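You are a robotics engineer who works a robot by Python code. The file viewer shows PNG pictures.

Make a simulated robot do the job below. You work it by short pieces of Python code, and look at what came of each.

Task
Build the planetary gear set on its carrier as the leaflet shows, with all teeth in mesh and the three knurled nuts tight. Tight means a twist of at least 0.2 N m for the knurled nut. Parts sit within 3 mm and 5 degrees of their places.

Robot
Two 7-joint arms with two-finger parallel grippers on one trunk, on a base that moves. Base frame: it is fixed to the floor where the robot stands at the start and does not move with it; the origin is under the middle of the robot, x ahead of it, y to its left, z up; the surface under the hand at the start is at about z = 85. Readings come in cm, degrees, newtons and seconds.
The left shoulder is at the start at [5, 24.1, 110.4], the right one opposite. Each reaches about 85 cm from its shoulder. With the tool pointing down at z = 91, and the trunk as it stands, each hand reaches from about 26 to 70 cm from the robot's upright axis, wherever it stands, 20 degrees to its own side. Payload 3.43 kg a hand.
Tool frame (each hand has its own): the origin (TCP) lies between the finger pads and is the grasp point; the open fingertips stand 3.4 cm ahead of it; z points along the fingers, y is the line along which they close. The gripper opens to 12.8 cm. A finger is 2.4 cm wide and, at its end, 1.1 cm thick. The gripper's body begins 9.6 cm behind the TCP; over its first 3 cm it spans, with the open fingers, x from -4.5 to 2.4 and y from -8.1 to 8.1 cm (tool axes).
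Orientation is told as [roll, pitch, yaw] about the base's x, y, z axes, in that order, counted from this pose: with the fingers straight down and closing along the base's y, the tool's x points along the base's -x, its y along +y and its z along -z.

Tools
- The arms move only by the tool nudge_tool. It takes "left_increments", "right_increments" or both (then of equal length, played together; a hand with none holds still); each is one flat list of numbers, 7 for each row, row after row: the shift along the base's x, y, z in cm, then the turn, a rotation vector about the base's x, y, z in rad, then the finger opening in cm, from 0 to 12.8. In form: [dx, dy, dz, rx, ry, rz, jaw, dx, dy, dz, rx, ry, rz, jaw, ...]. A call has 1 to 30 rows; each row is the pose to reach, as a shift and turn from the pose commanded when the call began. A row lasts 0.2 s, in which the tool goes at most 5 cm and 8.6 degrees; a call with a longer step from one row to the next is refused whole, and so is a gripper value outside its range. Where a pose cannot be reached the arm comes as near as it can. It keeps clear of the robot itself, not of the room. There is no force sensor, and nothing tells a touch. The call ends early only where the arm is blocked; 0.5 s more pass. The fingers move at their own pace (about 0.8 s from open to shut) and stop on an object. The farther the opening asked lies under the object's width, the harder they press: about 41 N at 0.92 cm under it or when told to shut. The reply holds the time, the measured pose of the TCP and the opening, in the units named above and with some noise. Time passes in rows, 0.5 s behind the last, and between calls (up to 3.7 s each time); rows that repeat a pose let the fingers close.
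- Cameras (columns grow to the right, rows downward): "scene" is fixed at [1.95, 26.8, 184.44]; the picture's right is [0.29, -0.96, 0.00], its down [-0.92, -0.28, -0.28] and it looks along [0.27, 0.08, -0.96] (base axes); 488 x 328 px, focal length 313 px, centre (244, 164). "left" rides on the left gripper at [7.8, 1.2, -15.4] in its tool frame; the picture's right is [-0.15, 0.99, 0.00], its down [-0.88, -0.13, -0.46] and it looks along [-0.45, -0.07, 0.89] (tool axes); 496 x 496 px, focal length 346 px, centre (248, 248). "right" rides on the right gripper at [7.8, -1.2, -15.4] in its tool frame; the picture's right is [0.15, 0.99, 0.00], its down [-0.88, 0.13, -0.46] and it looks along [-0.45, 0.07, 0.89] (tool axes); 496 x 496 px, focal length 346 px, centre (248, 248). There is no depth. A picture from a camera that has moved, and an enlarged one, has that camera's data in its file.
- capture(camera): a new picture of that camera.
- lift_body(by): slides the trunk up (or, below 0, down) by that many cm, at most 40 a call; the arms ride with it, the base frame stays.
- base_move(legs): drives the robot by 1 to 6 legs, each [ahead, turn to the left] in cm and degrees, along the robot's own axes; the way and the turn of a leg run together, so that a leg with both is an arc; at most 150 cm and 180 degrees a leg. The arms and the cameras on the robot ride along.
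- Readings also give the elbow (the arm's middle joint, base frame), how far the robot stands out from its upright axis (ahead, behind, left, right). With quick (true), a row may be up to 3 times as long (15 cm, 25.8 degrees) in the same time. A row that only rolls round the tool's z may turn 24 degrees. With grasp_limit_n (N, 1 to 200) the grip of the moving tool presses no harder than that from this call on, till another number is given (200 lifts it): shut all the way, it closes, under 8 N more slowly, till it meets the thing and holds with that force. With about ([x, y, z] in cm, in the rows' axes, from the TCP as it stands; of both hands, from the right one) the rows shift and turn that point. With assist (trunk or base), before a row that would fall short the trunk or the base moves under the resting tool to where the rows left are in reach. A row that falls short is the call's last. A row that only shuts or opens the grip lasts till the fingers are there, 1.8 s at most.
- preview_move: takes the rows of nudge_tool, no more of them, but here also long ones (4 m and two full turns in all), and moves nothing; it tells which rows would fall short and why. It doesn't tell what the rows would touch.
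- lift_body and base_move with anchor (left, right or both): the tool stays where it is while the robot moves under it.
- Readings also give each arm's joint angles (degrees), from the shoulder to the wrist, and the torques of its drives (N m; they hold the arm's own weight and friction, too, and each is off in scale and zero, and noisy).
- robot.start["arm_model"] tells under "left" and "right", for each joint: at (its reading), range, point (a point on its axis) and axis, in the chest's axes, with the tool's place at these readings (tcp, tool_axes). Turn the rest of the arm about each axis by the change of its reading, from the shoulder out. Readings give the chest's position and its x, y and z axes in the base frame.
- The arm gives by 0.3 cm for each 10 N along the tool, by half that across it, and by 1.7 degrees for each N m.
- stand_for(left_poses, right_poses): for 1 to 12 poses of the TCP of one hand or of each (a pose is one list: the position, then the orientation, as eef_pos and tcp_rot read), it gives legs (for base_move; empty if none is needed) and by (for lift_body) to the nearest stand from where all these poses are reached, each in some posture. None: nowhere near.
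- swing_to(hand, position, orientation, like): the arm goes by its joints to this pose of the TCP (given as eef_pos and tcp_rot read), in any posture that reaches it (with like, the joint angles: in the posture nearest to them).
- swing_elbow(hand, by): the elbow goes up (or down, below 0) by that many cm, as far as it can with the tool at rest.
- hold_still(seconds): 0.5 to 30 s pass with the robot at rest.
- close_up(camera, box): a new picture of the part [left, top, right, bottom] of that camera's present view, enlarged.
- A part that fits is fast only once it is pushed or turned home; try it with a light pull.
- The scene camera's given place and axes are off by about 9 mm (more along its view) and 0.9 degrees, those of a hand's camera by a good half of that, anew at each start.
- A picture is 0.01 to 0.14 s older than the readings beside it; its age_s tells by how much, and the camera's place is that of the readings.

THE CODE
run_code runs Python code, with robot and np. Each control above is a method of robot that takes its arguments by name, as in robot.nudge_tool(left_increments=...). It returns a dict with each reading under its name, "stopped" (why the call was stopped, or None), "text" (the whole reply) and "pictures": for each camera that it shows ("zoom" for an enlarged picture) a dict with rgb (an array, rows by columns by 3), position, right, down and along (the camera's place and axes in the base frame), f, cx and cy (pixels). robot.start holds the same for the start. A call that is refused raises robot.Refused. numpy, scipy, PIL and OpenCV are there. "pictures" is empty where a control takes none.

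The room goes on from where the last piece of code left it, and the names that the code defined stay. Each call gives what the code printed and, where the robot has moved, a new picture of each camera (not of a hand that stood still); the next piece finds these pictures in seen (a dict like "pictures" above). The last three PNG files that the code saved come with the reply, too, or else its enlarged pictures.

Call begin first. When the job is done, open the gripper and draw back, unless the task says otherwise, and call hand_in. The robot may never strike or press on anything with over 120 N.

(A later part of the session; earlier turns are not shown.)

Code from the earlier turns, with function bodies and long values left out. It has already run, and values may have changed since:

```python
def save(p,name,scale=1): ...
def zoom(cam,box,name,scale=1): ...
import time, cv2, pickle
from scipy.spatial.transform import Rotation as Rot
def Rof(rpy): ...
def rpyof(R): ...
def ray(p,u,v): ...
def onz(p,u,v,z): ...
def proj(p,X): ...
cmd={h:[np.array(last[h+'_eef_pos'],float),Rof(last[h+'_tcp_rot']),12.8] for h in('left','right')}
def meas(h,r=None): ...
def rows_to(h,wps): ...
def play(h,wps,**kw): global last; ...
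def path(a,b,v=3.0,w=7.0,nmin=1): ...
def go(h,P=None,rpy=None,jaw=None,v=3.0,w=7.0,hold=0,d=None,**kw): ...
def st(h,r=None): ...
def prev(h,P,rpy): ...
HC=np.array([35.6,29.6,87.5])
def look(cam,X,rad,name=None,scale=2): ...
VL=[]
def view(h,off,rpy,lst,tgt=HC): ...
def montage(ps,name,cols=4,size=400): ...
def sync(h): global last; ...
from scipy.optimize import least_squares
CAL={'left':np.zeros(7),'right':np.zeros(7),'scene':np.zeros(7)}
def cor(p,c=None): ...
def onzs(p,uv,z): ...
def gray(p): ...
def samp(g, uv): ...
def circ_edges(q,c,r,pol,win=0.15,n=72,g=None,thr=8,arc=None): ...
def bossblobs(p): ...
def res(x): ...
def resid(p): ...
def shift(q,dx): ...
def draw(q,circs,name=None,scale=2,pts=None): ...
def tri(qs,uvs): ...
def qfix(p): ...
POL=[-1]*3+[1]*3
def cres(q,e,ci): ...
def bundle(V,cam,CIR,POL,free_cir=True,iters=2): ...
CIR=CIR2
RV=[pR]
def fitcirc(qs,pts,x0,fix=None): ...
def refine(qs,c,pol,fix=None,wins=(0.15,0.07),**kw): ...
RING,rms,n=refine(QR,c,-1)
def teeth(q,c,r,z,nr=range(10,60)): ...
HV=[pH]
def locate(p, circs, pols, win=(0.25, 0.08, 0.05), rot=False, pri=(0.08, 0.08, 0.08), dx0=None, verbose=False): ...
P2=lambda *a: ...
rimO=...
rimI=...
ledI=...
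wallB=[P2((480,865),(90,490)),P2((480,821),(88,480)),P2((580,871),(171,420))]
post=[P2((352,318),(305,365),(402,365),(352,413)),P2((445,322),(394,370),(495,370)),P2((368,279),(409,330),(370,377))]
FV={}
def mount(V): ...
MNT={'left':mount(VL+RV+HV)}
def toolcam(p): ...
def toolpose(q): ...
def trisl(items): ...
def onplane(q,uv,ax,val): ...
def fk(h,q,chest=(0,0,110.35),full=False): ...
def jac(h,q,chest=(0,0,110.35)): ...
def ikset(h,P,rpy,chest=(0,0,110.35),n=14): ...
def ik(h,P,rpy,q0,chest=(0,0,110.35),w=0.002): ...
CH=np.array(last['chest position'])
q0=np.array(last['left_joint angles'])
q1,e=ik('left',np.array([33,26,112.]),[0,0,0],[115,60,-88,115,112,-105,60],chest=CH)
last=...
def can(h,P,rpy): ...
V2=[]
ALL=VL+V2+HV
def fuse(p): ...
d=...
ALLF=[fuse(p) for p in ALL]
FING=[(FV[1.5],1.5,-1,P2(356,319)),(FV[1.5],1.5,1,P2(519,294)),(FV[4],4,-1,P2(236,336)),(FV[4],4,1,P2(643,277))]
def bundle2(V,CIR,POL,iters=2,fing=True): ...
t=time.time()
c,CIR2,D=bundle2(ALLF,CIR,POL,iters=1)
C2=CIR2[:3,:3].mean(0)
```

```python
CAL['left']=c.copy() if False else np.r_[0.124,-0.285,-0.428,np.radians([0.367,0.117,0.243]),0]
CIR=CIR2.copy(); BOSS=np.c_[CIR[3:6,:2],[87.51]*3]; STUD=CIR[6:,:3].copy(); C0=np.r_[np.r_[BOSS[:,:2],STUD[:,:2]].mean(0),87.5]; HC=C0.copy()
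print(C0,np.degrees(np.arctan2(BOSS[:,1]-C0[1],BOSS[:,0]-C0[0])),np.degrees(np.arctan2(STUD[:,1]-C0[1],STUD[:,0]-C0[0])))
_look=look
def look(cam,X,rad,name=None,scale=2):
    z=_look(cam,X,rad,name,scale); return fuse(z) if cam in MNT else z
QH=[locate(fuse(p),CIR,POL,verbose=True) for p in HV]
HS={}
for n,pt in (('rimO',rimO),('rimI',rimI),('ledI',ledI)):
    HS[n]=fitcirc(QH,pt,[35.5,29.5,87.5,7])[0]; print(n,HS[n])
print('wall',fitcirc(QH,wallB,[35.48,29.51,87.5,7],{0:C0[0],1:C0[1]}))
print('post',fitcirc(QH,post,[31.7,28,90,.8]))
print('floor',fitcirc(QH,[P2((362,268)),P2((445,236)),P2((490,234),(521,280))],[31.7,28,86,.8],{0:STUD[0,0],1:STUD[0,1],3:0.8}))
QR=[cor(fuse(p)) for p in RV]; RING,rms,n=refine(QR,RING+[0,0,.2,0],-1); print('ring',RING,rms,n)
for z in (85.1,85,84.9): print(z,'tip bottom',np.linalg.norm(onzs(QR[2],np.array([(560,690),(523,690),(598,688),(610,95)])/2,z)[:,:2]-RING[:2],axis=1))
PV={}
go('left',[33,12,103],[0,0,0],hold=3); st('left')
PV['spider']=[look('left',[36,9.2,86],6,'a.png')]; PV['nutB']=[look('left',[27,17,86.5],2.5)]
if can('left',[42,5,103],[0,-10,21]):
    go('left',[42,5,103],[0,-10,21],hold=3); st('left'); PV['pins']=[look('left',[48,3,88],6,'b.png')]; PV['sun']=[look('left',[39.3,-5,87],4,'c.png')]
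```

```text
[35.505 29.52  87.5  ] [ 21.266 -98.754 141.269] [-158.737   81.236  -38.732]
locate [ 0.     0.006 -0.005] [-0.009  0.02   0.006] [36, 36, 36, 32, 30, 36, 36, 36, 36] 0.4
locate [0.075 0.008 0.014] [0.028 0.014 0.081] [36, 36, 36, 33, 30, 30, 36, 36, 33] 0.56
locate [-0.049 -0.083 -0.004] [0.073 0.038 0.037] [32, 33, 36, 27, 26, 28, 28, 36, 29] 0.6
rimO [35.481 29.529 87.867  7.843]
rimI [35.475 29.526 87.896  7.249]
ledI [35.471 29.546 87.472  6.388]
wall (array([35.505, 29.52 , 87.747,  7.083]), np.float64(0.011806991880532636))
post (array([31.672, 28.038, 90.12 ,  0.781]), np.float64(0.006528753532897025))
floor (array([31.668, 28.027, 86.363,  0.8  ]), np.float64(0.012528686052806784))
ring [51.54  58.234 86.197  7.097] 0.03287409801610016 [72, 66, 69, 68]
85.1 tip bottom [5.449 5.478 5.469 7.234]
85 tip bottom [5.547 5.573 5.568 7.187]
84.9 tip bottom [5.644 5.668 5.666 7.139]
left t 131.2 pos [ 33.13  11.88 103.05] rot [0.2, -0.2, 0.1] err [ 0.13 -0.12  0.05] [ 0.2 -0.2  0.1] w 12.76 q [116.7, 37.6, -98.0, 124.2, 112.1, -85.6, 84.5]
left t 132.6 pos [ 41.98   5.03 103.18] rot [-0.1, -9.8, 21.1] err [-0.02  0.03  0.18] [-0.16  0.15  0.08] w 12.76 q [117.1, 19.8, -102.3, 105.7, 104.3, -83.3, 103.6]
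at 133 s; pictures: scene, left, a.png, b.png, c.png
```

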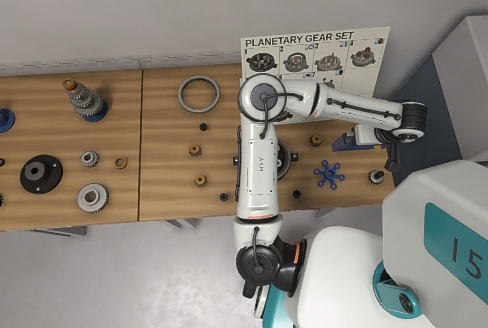

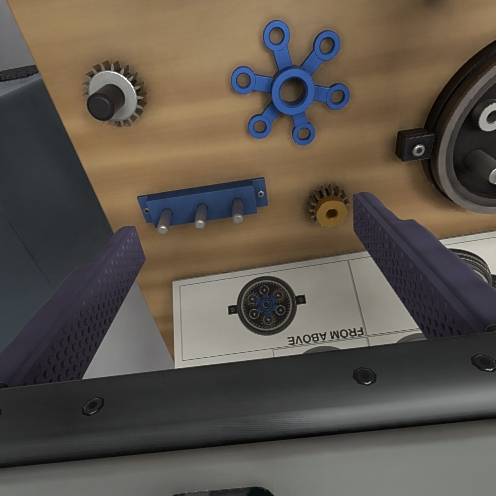

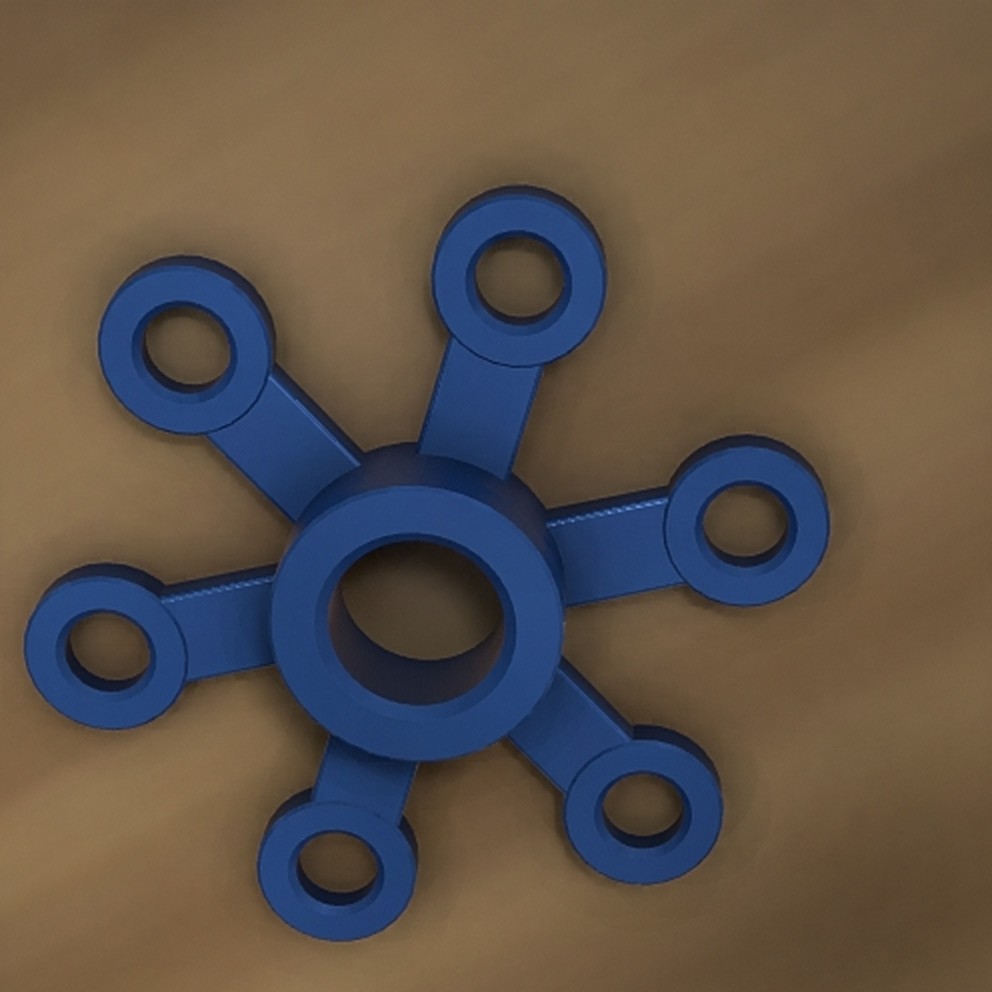

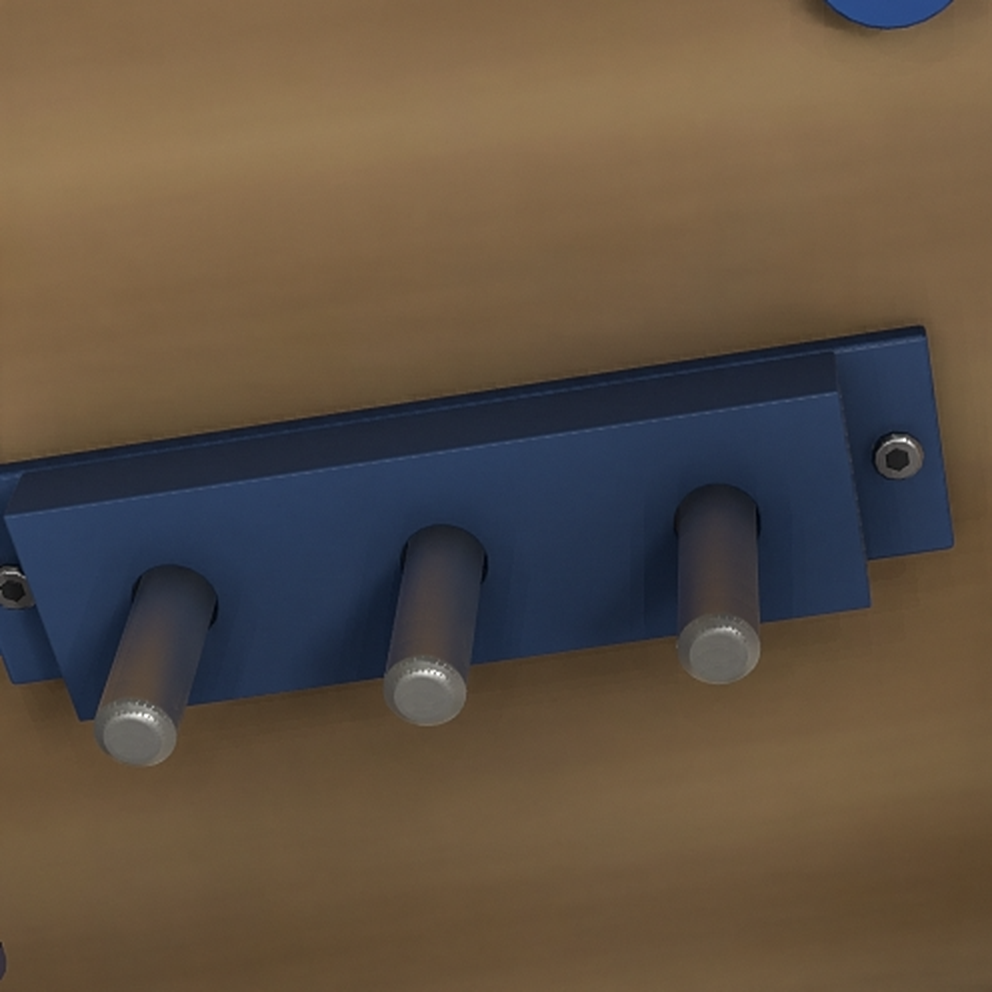

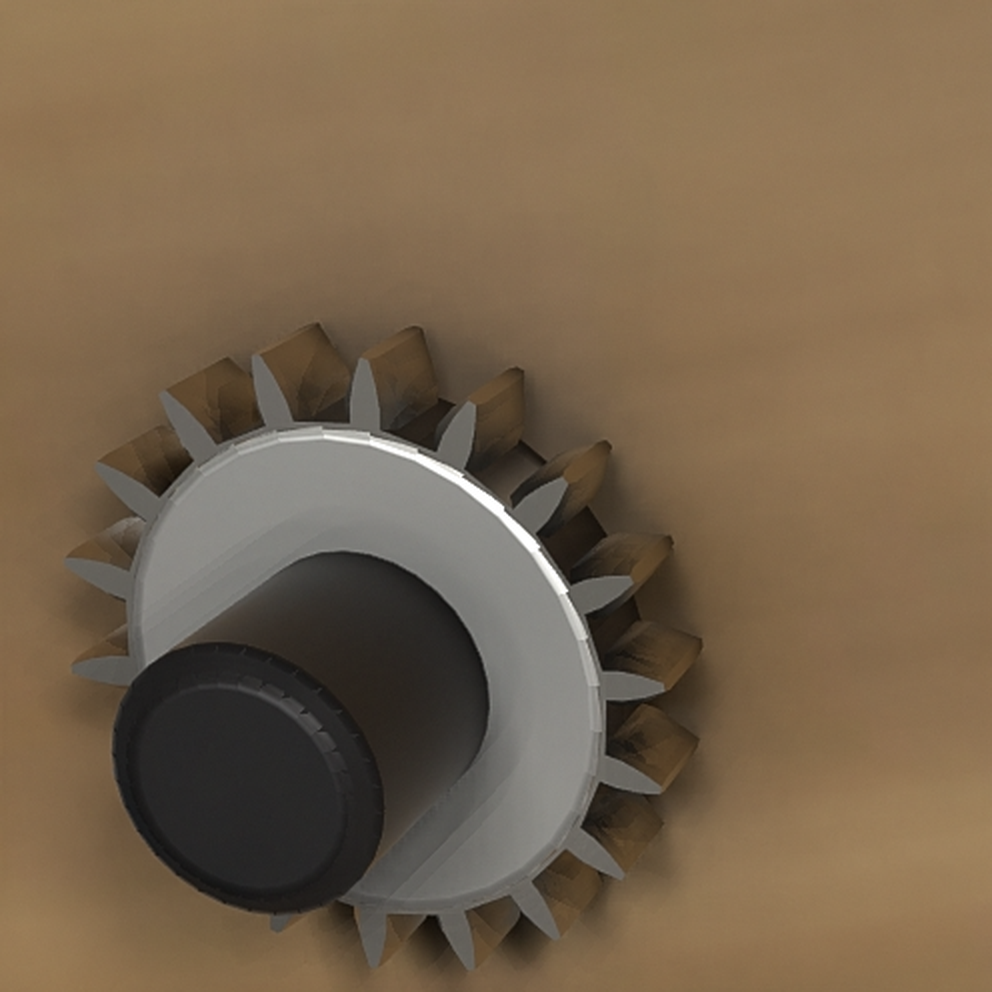

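```python
def U(a): return np.array([np.cos(np.radians(a)),np.sin(np.radians(a)),0.])
def route(h,pts,rpy=None,**kw):
    for P in pts:
        if not can(h,P,cmd[h][1] if rpy is None else rpy): raise RuntimeError('unreachable')
        go(h,P,rpy,**kw)
route('left',[[33,18,104]],[0,0,21]); route('left',[[33,48,103]],[0,0,51.3],jaw=4.5)
G=np.r_[RING[:2],0]+6.42*U(141.3)
route('left',[[G[0],G[1],94]],hold=3); st('left')
RV2=[look('left',RING[:3],8.5,'a.png')]
print(refine([cor(RV2[0])],RING,-1,fix={3:7.03}))
```

```text
left t 139.2 pos [46.62 62.13 93.74] rot [0.0, 0.0, 51.1] err [ 0.09  -0.119 -0.26 ] [-0.  -0.  -0.2] w 4.52 q [103.6, 67.7, -110.8, 53.3, 99.0, -86.5, 35.5]
(array([51.452, 58.185, 86.415,  7.03 ]), np.float64(0.02967760721662076), [64])
at 139 s; pictures: scene, left, a.png
```

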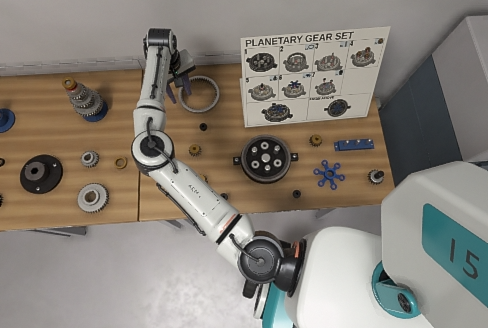

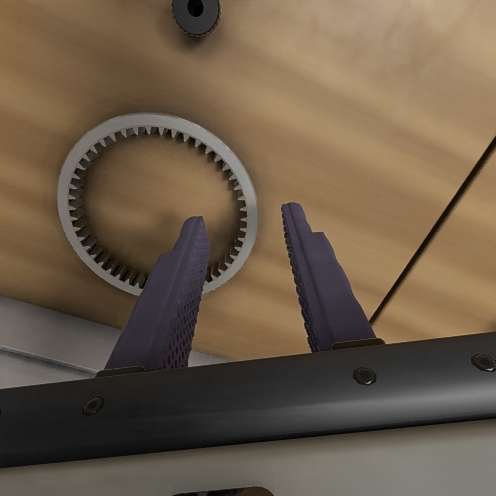

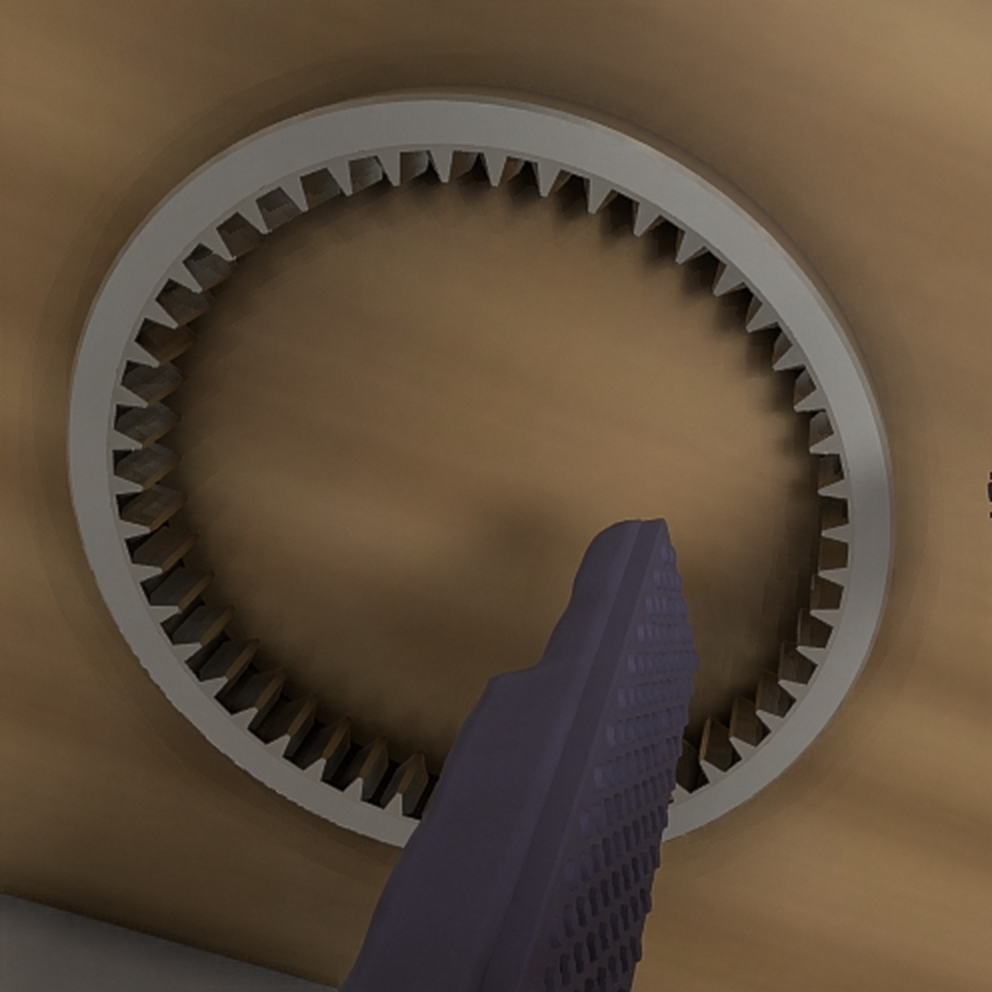

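```python
RING=np.array([51.47,58.2,86.41,7.03]); G=np.r_[RING[:2],0]+6.38*U(141.3)
go('left',[G[0],G[1],90.5],jaw=3.5,v=1.5); go('left',[G[0],G[1],89.0],v=0.5,hold=3); st('left')
p=look('left',RING[:3],8.5,'a.png'); q=cor(p); rc,rms,n=refine([q],RING,-1,fix={3:7.03}); P,R=toolpose(q)
print(rc,rms,n,'ring top centre in tool',R.T@(rc[:3]-P))
```

```text
left t 141.6 pos [46.56 62.21 89.09] rot [0.0, 0.0, 51.1] err [0.069 0.021 0.09 ] [-0.  -0.  -0.2] w 3.54 q [96.7, 67.6, -110.3, 52.8, 100.6, -80.3, 34.9]
[51.421 58.107 86.538  7.03 ] 0.023597143785393092 [64] ring top centre in tool [ 0.101 -6.379  2.557]
at 142 s; pictures: scene, left, a.png
```

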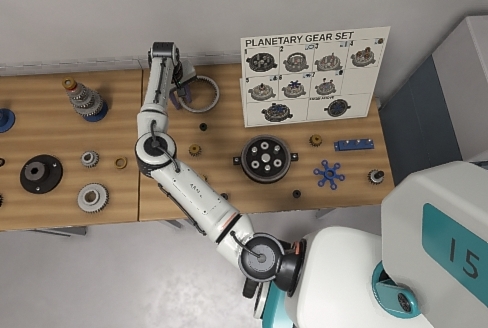

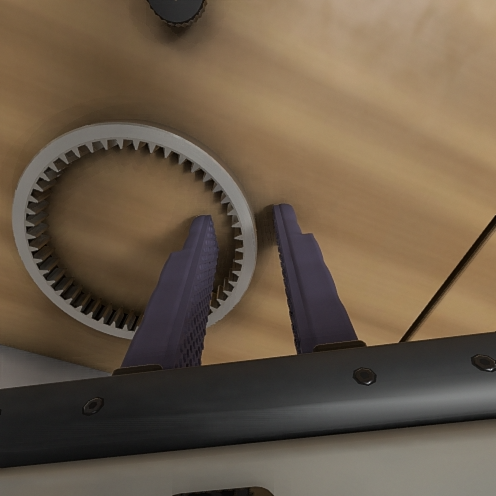

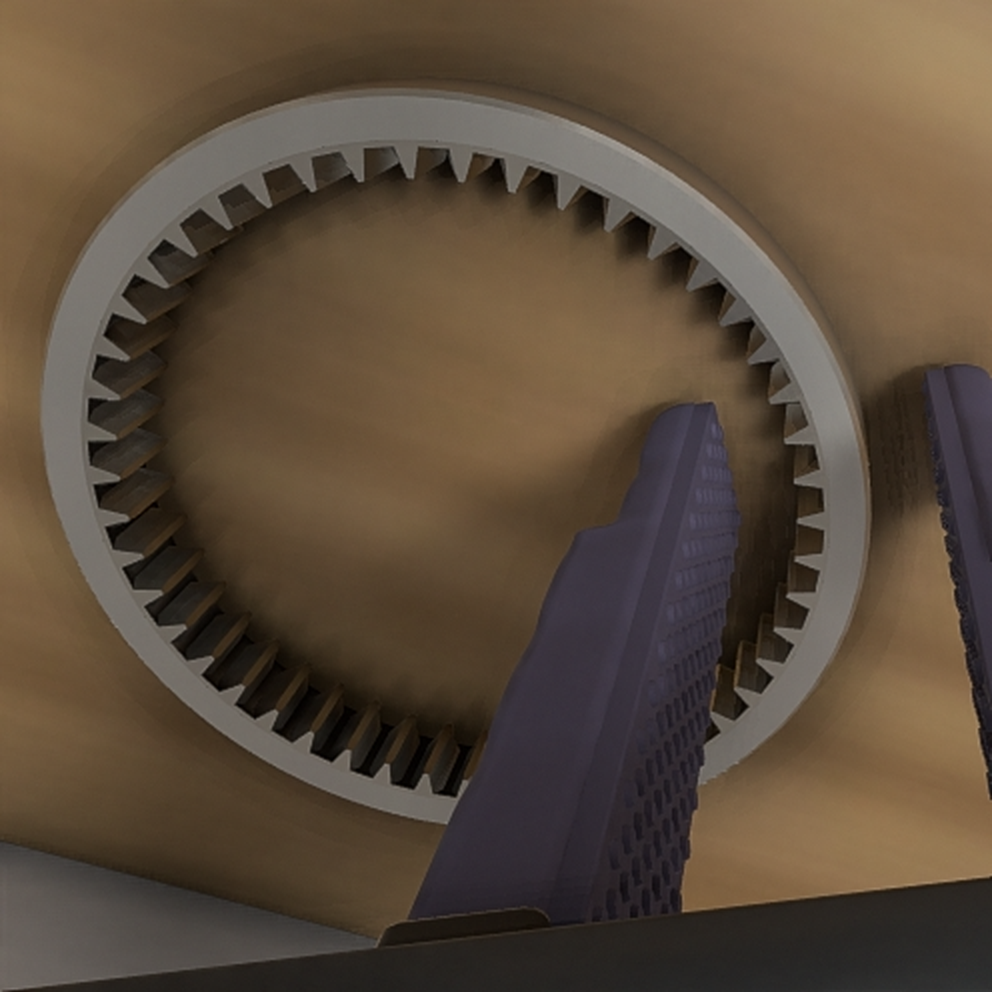

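```python
def framecam(q,O,R):
    # camera expressed in a frame with origin O and axes R
    t=dict(q); t['position']=R.T@(q['position']-O)
    for k in('right','down','along'): t[k]=R.T@q[k]
    return t
def fit5(q,O,tilt,circs,wins=(0.2,0.08),n=72,thr=8,ptilt=10.):
    # circs: (dz,r,pol) about one axis; returns origin, tilt (deg about x,y)
    x=np.r_[O,tilt].astype(float)
    fr=lambda x:framecam(q,x[:3],Rot.from_rotvec(np.radians([x[3],x[4],0])).as_matrix())
    for w in wins:
        E=[(np.array([0,0,c[0],c[1]]),circ_edges(fr(x),(0,0,c[0]),c[1],c[2],win=w,n=n,thr=thr,arc=c[3] if len(c)>3 else None)) for c in circs]
        E=[(c,e) for c,e in E if len(e)]
        s=least_squares(lambda x:np.r_[np.concatenate([cres(fr(x),e,c) for c,e in E]),0.02*x[3:]/ptilt],x,loss='cauchy',f_scale=0.02); x=s.x
    fit5.cam=fr(x); fit5.pts=np.concatenate([e for c,e in E])
    return x[:3],x[3:],np.median(abs(s.fun)),[len(e) for c,e in E]
print('on table',fit5(q,rc[:3],[0,0],[(0,7.03,-1)]))
go('left',d=[0,0,-0.15],hold=1); go('left',jaw=0,hold=6); st('left')
p=look('left',RING[:3],8.5); q=cor(p); r_=fit5(q,rc[:3],[0,0],[(0,7.03,-1)]); P,R=toolpose(q); print('closed',r_,R.T@(r_[0]-P))
go('left',d=[0,0,1.5],v=0.4,hold=3); st('left')
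p=look('left',RING[:3]+[0,0,1.5],8.5,'a.png'); q=cor(p); r_=fit5(q,r_[0]+[0,0,1.3],[0,0],[(0,7.03,-1)],wins=(.4,.2,.08)); P,R=toolpose(q); print('lifted',r_,R.T@(r_[0]-P))
draw(fit5.cam,[(0,0,0,7.03)],'a.png',pts=fit5.pts)
```

```text
on table (array([51.423, 58.109, 86.526]), array([-0.008, -0.119]), np.float64(0.008476679071178335), [64])
left t 144.1 pos [46.49 62.25 88.77] rot [0.0, -0.2, 51.0] err [-0.001  0.061 -0.08 ] [ 0.16 -0.13 -0.3 ] w 1.3 q [96.4, 67.6, -110.2, 52.7, 100.7, -80.1, 34.7]
closed (array([51.467, 58.278, 86.412]), array([ 0.276, -0.648]), np.float64(0.014917848590543804), [61]) [ 0.    -6.404  2.462]
left t 146.0 pos [46.45 62.24 90.32] rot [0.2, 0.1, 51.1] err [-0.041  0.051 -0.03 ] [ 0.05  0.22 -0.2 ] w 1.3 q [98.1, 67.7, -109.5, 52.7, 99.7, -82.5, 35.0]
lifted (array([51.503, 58.235, 87.758]), array([0.703, 0.021]), np.float64(0.010923999819531002), [61]) [-0.04  -6.407  2.552]
at 146 s; pictures: scene, left, a.png
```

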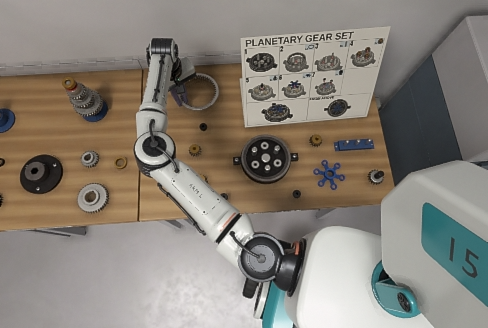

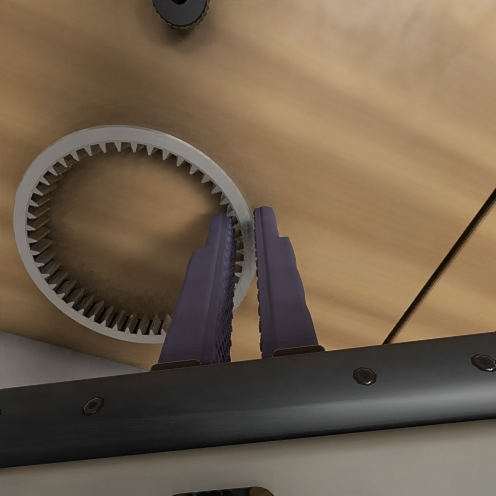

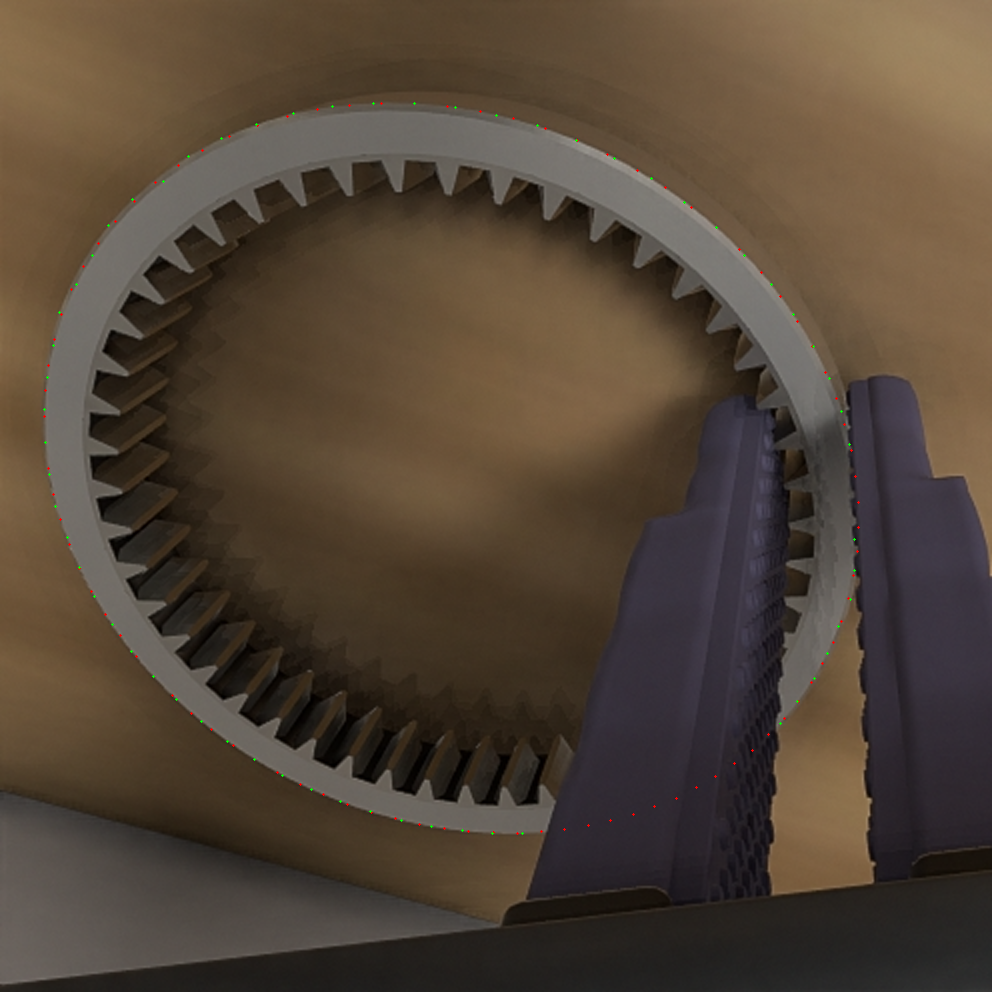

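```python
RT=np.array([-0.04,-6.407,2.552])
def tcp_for(X,off,rpy): return np.array(X,float)-Rof(rpy)@off
rpy=[0,0,51.3]
route('left',[tcp_for([51.5,58.2,94.5],RT,rpy),tcp_for([36,50,94.5],RT,rpy),tcp_for([C0[0],C0[1],94.5],RT,rpy)],rpy,v=1.5,hold=2); st('left')
def ringcheck(name=None,win=(0.2,0.08,0.05)):
    P=cmd['left'][0]+cmd['left'][1]@RT
    p=look('left',(P+C0)/2,9.5); q=locate(p,CIR,POL,win=win,verbose=True); Pt,Rt=toolpose(q)
    r_=fit5(q,Pt+Rt@RT,[0,0],[(0,7.03,-1)],wins=(.2,.08))
    print('true tcp - cmd',Pt-cmd['left'][0],'ring top',r_[0],'off',r_[0][:2]-C0[:2],'tilt',r_[1],r_[2:],'in tool',Rt.T@(r_[0]-Pt))
    if name: draw(q,list(CIR)+[(*r_[0],7.03)],name)
    return r_,Pt
r_,Pt=ringcheck('a.png')
```

```text
left t 154.0 pos [30.36 33.5  96.98] rot [0.1, 0.1, 51.3] err [-0.12   0.006 -0.072] [-0.02  0.14 -0.  ] w 1.3 q [111.0, 85.1, -101.3, 134.3, 98.1, -95.7, 100.7]
locate [-0.041  0.003  0.056] [ 0.066  0.019 -0.042] [36, 36, 22, 36, 28, 32, 36, 32] 0.66
true tcp - cmd [-0.162  0.017  0.001] ring top [35.359 29.613 94.433] off [-0.146  0.094] tilt [-0.664 -0.073] (np.float64(0.017361578228207913), [51]) in tool [-0.126 -6.377  2.606]
at 154 s; pictures: scene, left, a.png
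```

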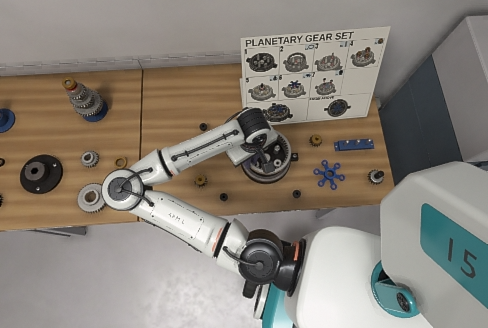

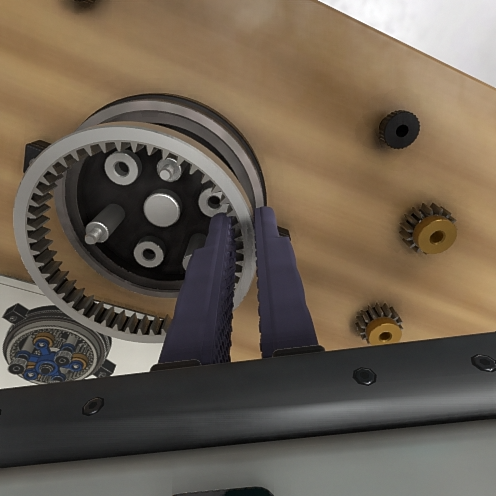

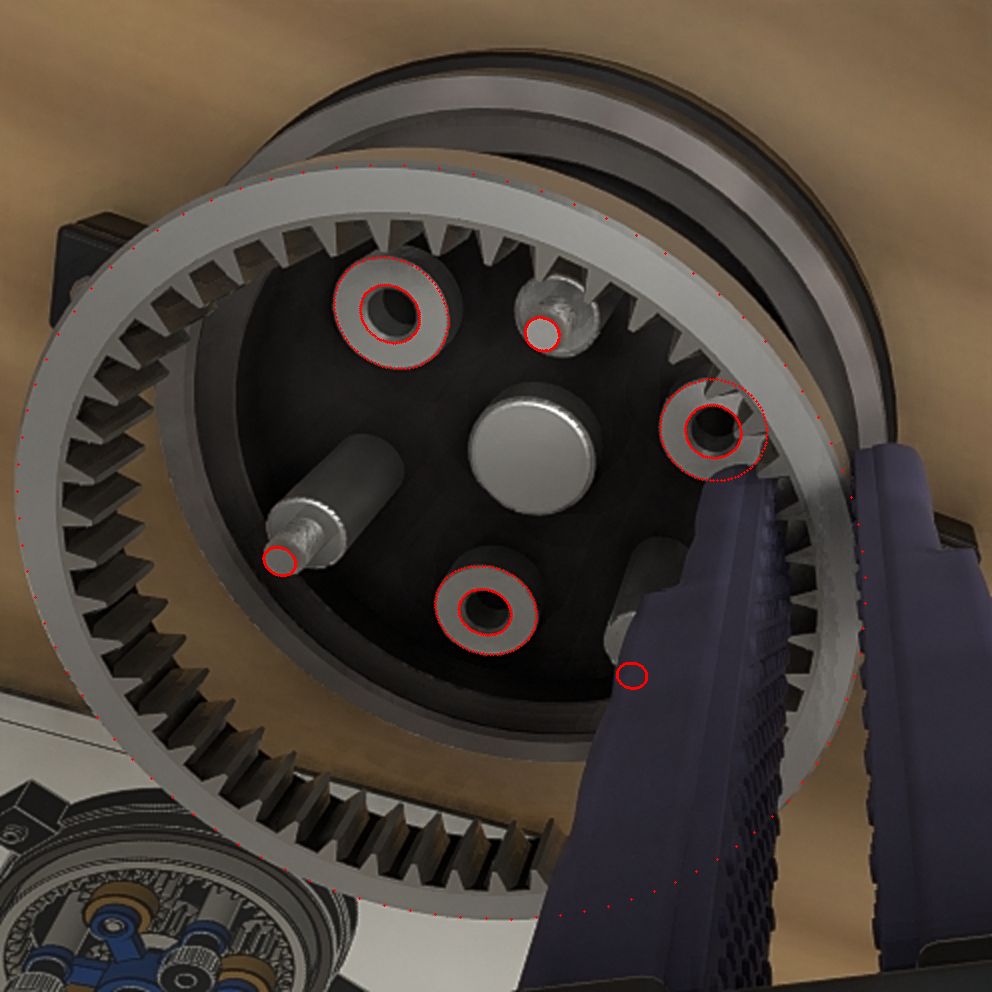

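```python
go('left',d=[0.12,-0.06,-4.4],v=0.8,hold=3); st('left'); r_,Pt=ringcheck()
go('left',d=np.r_[-(r_[0][:2]-C0[:2]),-0.15],hold=4); r_,Pt=ringcheck('a.png')
```

```text
left t 155.8 pos [30.51 33.33 92.65] rot [0.1, 0.1, 51.2] err [-0.09  -0.104 -0.002] [-0.02  0.14 -0.1 ] w 1.3 q [104.7, 85.3, -105.0, 134.7, 90.7, -89.0, 100.4]
locate [0.042 0.102 0.061] [0.054 0.015 0.008] [36, 36, 21, 32, 29, 19, 36, 36] 0.66
true tcp - cmd [-0.09   0.044 -0.002] ring top [35.482 29.503 90.19 ] off [-0.023 -0.017] tilt [0.59  0.642] (np.float64(0.005984589357746035), [59]) in tool [-0.022 -6.37   2.45 ]
locate [ 0.09 -0.01  0.01] [0.028 0.023 0.039] [36, 36, 22, 33, 30, 18, 36, 36] 0.65
true tcp - cmd [-0.017  0.002  0.078] ring top [35.575 29.482 90.136] off [ 0.07  -0.038] tilt [0.71  0.702] (np.float64(0.005771301348474503), [59]) in tool [-0.019 -6.365  2.435]
at 157 s; pictures: scene, left, a.png
```

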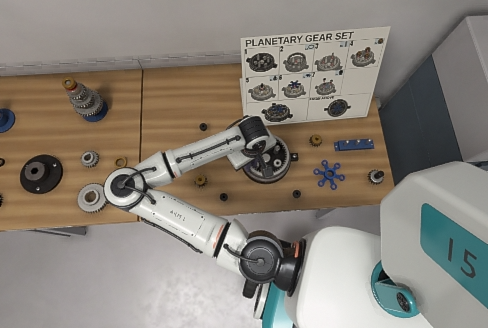

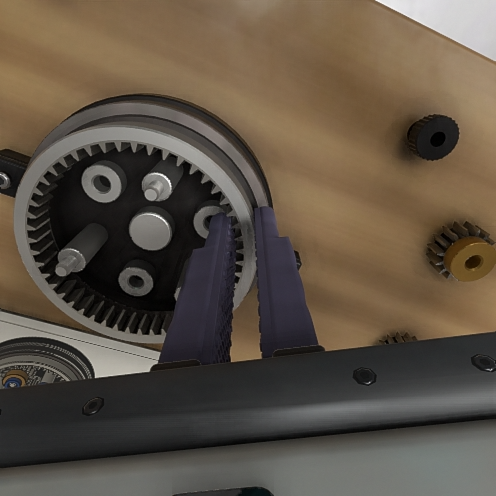

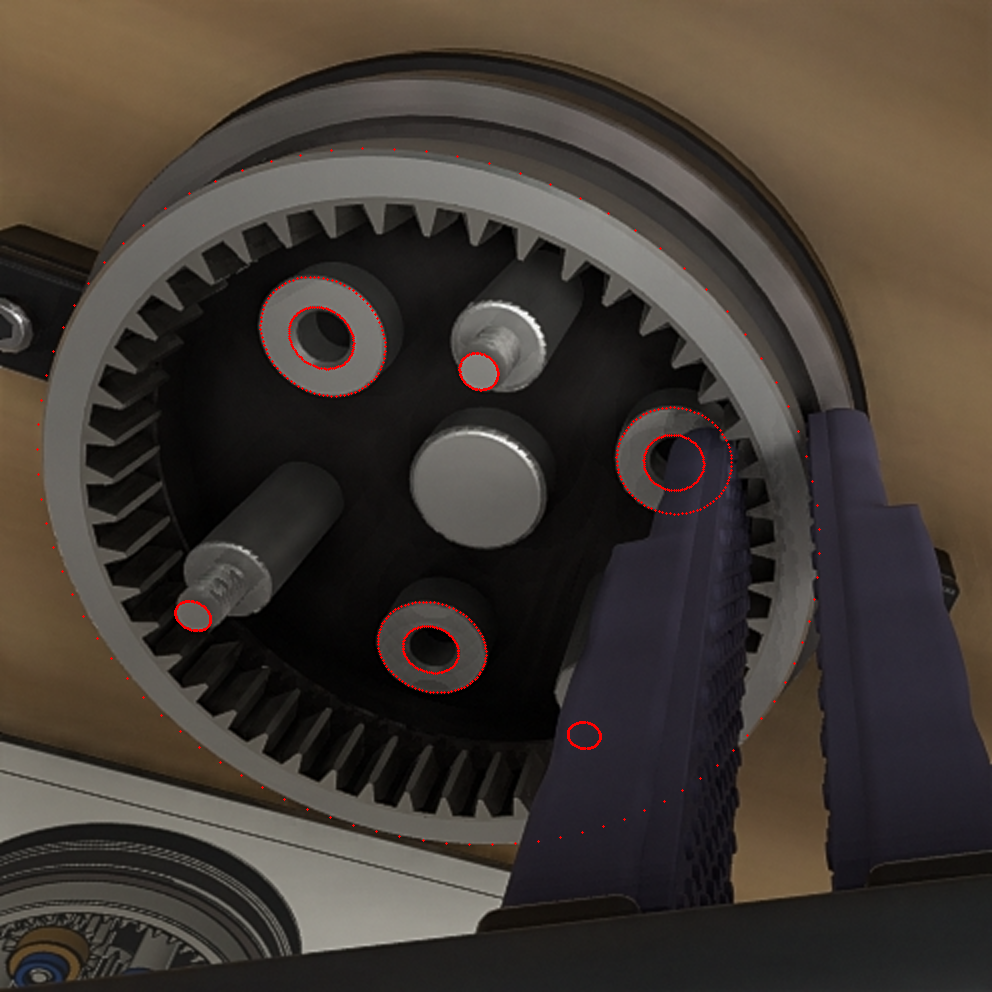

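```python
go('left',d=[-0.03,0.02,-0.7],v=0.2,hold=2); r_,Pt=ringcheck()
go('left',d=[0,0,-0.45],v=0.15,hold=2); st('left'); r_,Pt=ringcheck('a.png')
```

```text
locate [0.022 0.013 0.039] [0.006 0.069 0.018] [36, 36, 19, 32, 29, 18, 36, 36] 0.68
true tcp - cmd [-0.059  0.036  0.178] ring top [35.505 29.536 89.513] off [-0.     0.017] tilt [0.66  0.651] (np.float64(0.0048052359344054035), [59]) in tool [-0.021 -6.367  2.454]
left t 159.5 pos [30.45 33.56 91.42] rot [-0.5, 0.4, 51.4] err [-0.143  0.089  0.068] [-0.62 -0.14  0.1 ] w 1.3 q [103.1, 86.1, -105.9, 134.7, 89.0, -86.8, 99.8]
locate [0.015 0.026 0.096] [ 0.03   0.041 -0.016] [36, 36, 19, 33, 29, 18, 36, 29] 0.71
true tcp - cmd [-0.151  0.073  0.158] ring top [35.428 29.559 89.147] off [-0.078  0.04 ] tilt [ 0.012 -0.034] (np.float64(0.0050929598276357665), [59]) in tool [-0.024 -6.362  2.416]
at 160 s; pictures: scene, left, a.png
```

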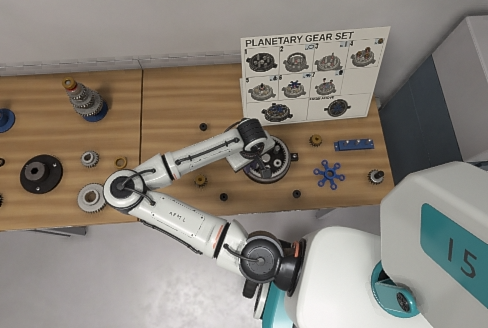

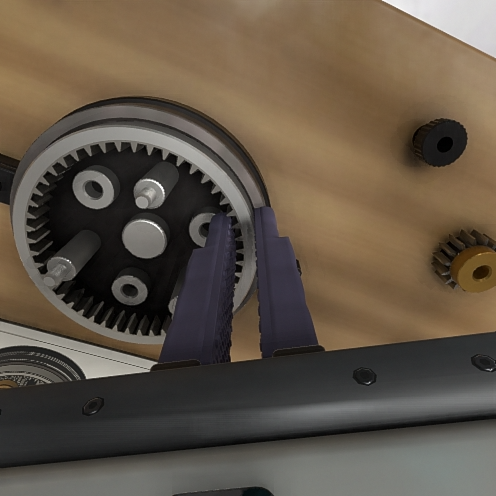

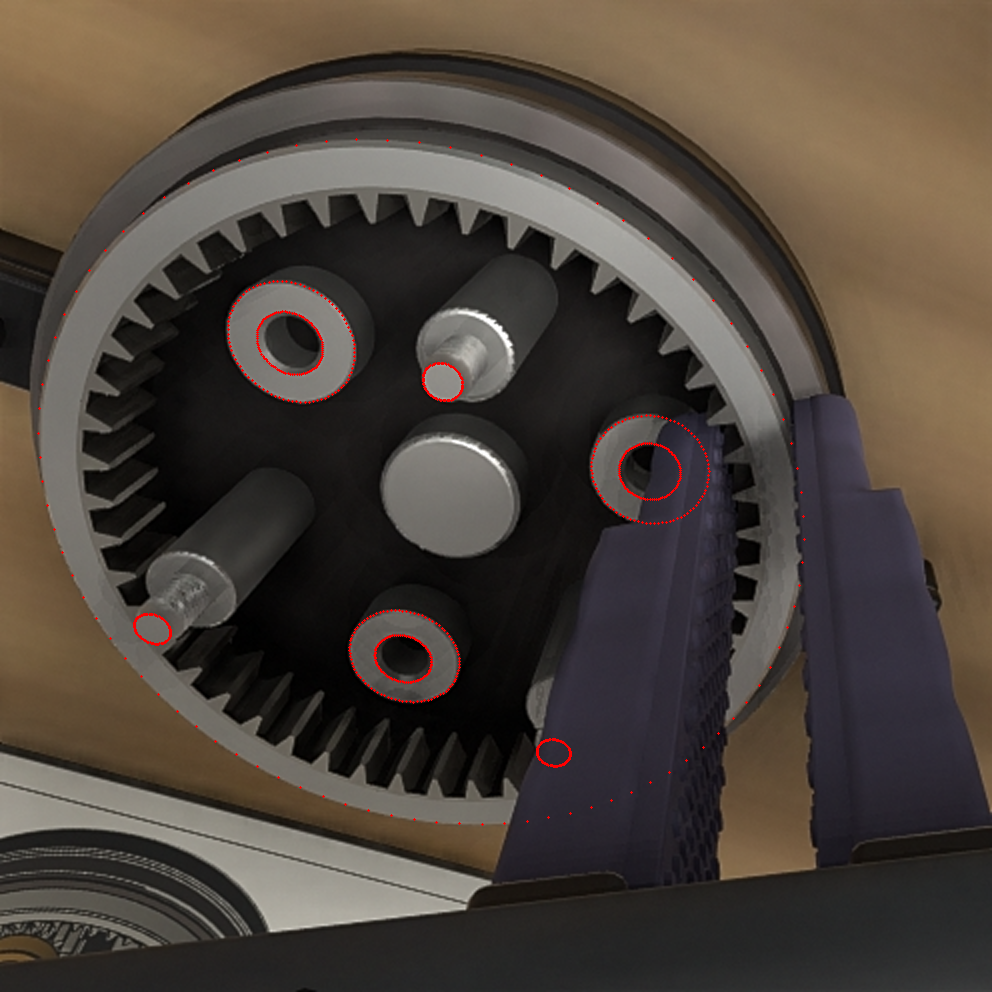

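```python
go('left',jaw=2.4,hold=5); go('left',d=[0,0,5],v=1); go('left',[33,29.5,99],[0,0,21],jaw=12.8,hold=3)
p=look('left',C0,9,'a.png'); q=locate(p,CIR,POL,verbose=True)
r_=fit5(q,np.r_[C0[:2],89.1],[0,0],[(0,7.03,-1)]); print(r_,r_[0][:2]-C0[:2]); print(teeth(q,r_[0],5.95,r_[0][2]))
RINGH=r_[0]
```

```text
locate [ 0.015 -0.018  0.018] [-0.012  0.052 -0.057] [36, 36, 36, 31, 33, 36, 36, 36, 36] 0.51
(array([35.473, 29.636, 89.07 ]), array([-0.941, -0.498]), np.float64(0.00828490153821974), [72]) [-0.032  0.117]
(48, np.float64(6.108905693789564), np.float64(18.583402173717577))
at 165 s; pictures: scene, left, a.png
```

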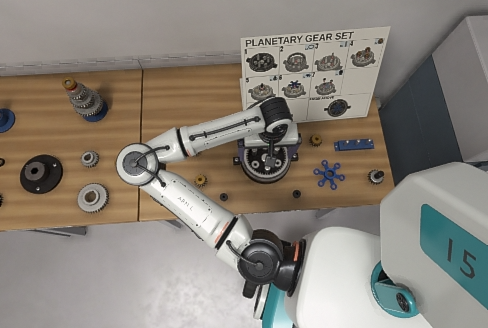

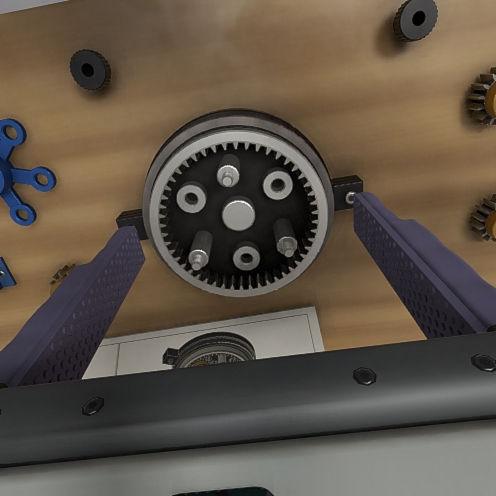

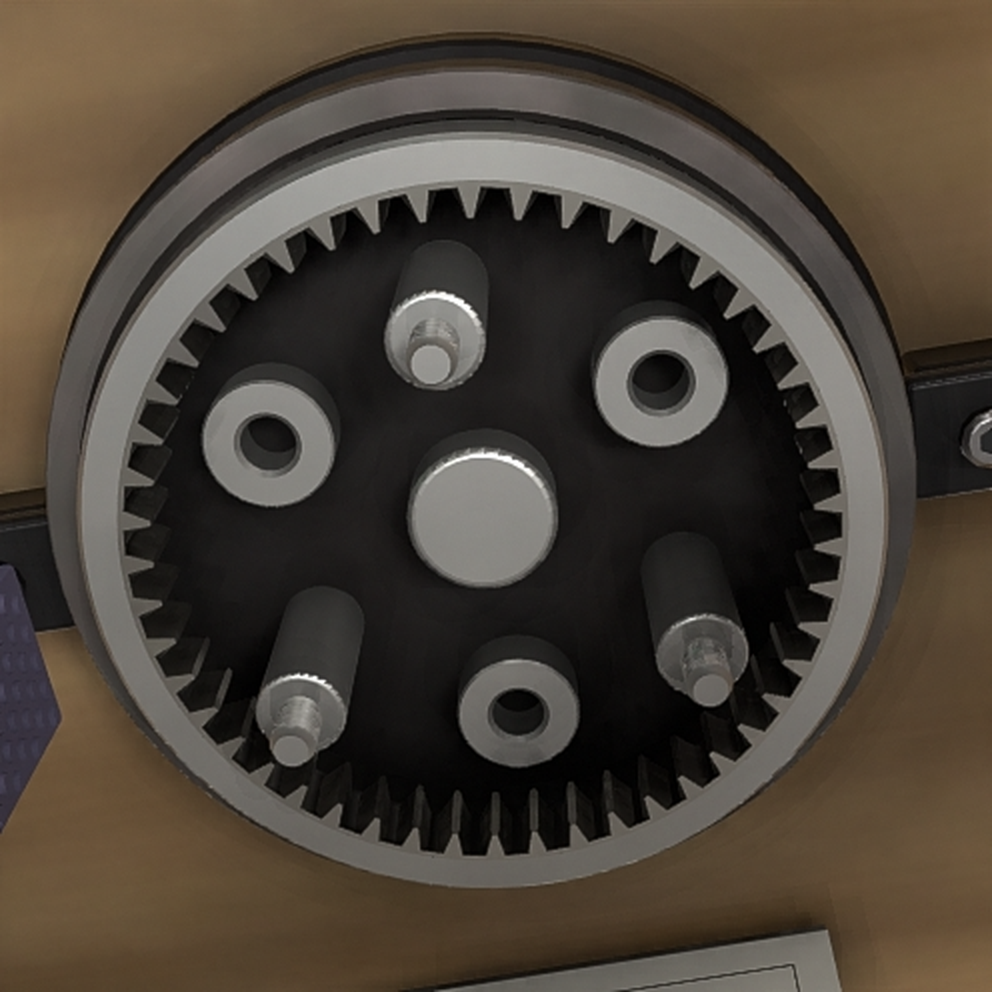

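```python
def fit5m(qs,O,tilt,circs,wins=(0.15,0.06),n=72,thr=8,freer=False):
    x=np.r_[O,tilt,np.zeros(len(circs))].astype(float)
    fr=lambda q,x:framecam(q,x[:3],Rot.from_rotvec(np.radians([x[3],x[4],0])).as_matrix())
    for w in wins:
        E=[(q,k,circ_edges(fr(q,x),(0,0,c[0]),c[1]+x[5+k],c[2],win=w,n=n,thr=thr)) for q in qs for k,c in enumerate(circs)]
        E=[e for e in E if len(e[2])]
        s=least_squares(lambda x:np.r_[np.concatenate([cres(fr(q,x),e,np.array([0,0,circs[k][0],circs[k][1]+x[5+k]])) for q,k,e in E]),x[5:]*(0.01 if freer else 10)],x,loss='cauchy',f_scale=0.02); x=s.x
    return x[:3],x[3:5],x[5:],np.median(abs(s.fun))
QS=[q]; ims=[]
for off,rpy in [([0,-2,99],[0,0,100]),([0,2,99],[0,0,-70]),([1,0,100],[0,0,-159])]:
    go('left',np.r_[C0[:2],0]+off,rpy,w=8,hold=3); p=look('left',C0,9); QS.append(locate(p,CIR,POL,verbose=True)); ims.append(p)
r_=fit5m(QS,RINGH,[0,0],[(0,7.03,-1)],freer=True); print(r_,r_[0][:2]-C0[:2])
for i,p in enumerate(ims): save(p,'abc'[i]+'.png',2)
```

```text
locate [-0.046  0.115 -0.003] [0.027 0.022 0.009] [36, 36, 36, 34, 36, 36, 36, 36, 36] 0.45
locate [-0.058  0.006  0.001] [0.039 0.051 0.006] [36, 36, 36, 36, 36, 36, 36, 36, 36] 0.46
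locate [-0.06   0.049 -0.021] [0.    0.033 0.014] [36, 36, 36, 36, 36, 36, 36, 36, 36] 0.45
(array([35.552, 29.618, 89.037]), array([-0.549,  0.414]), array([0.011]), np.float64(0.010600339006081282)) [0.047 0.099]
at 176 s; pictures: scene, left, a.png, b.png, c.png
```

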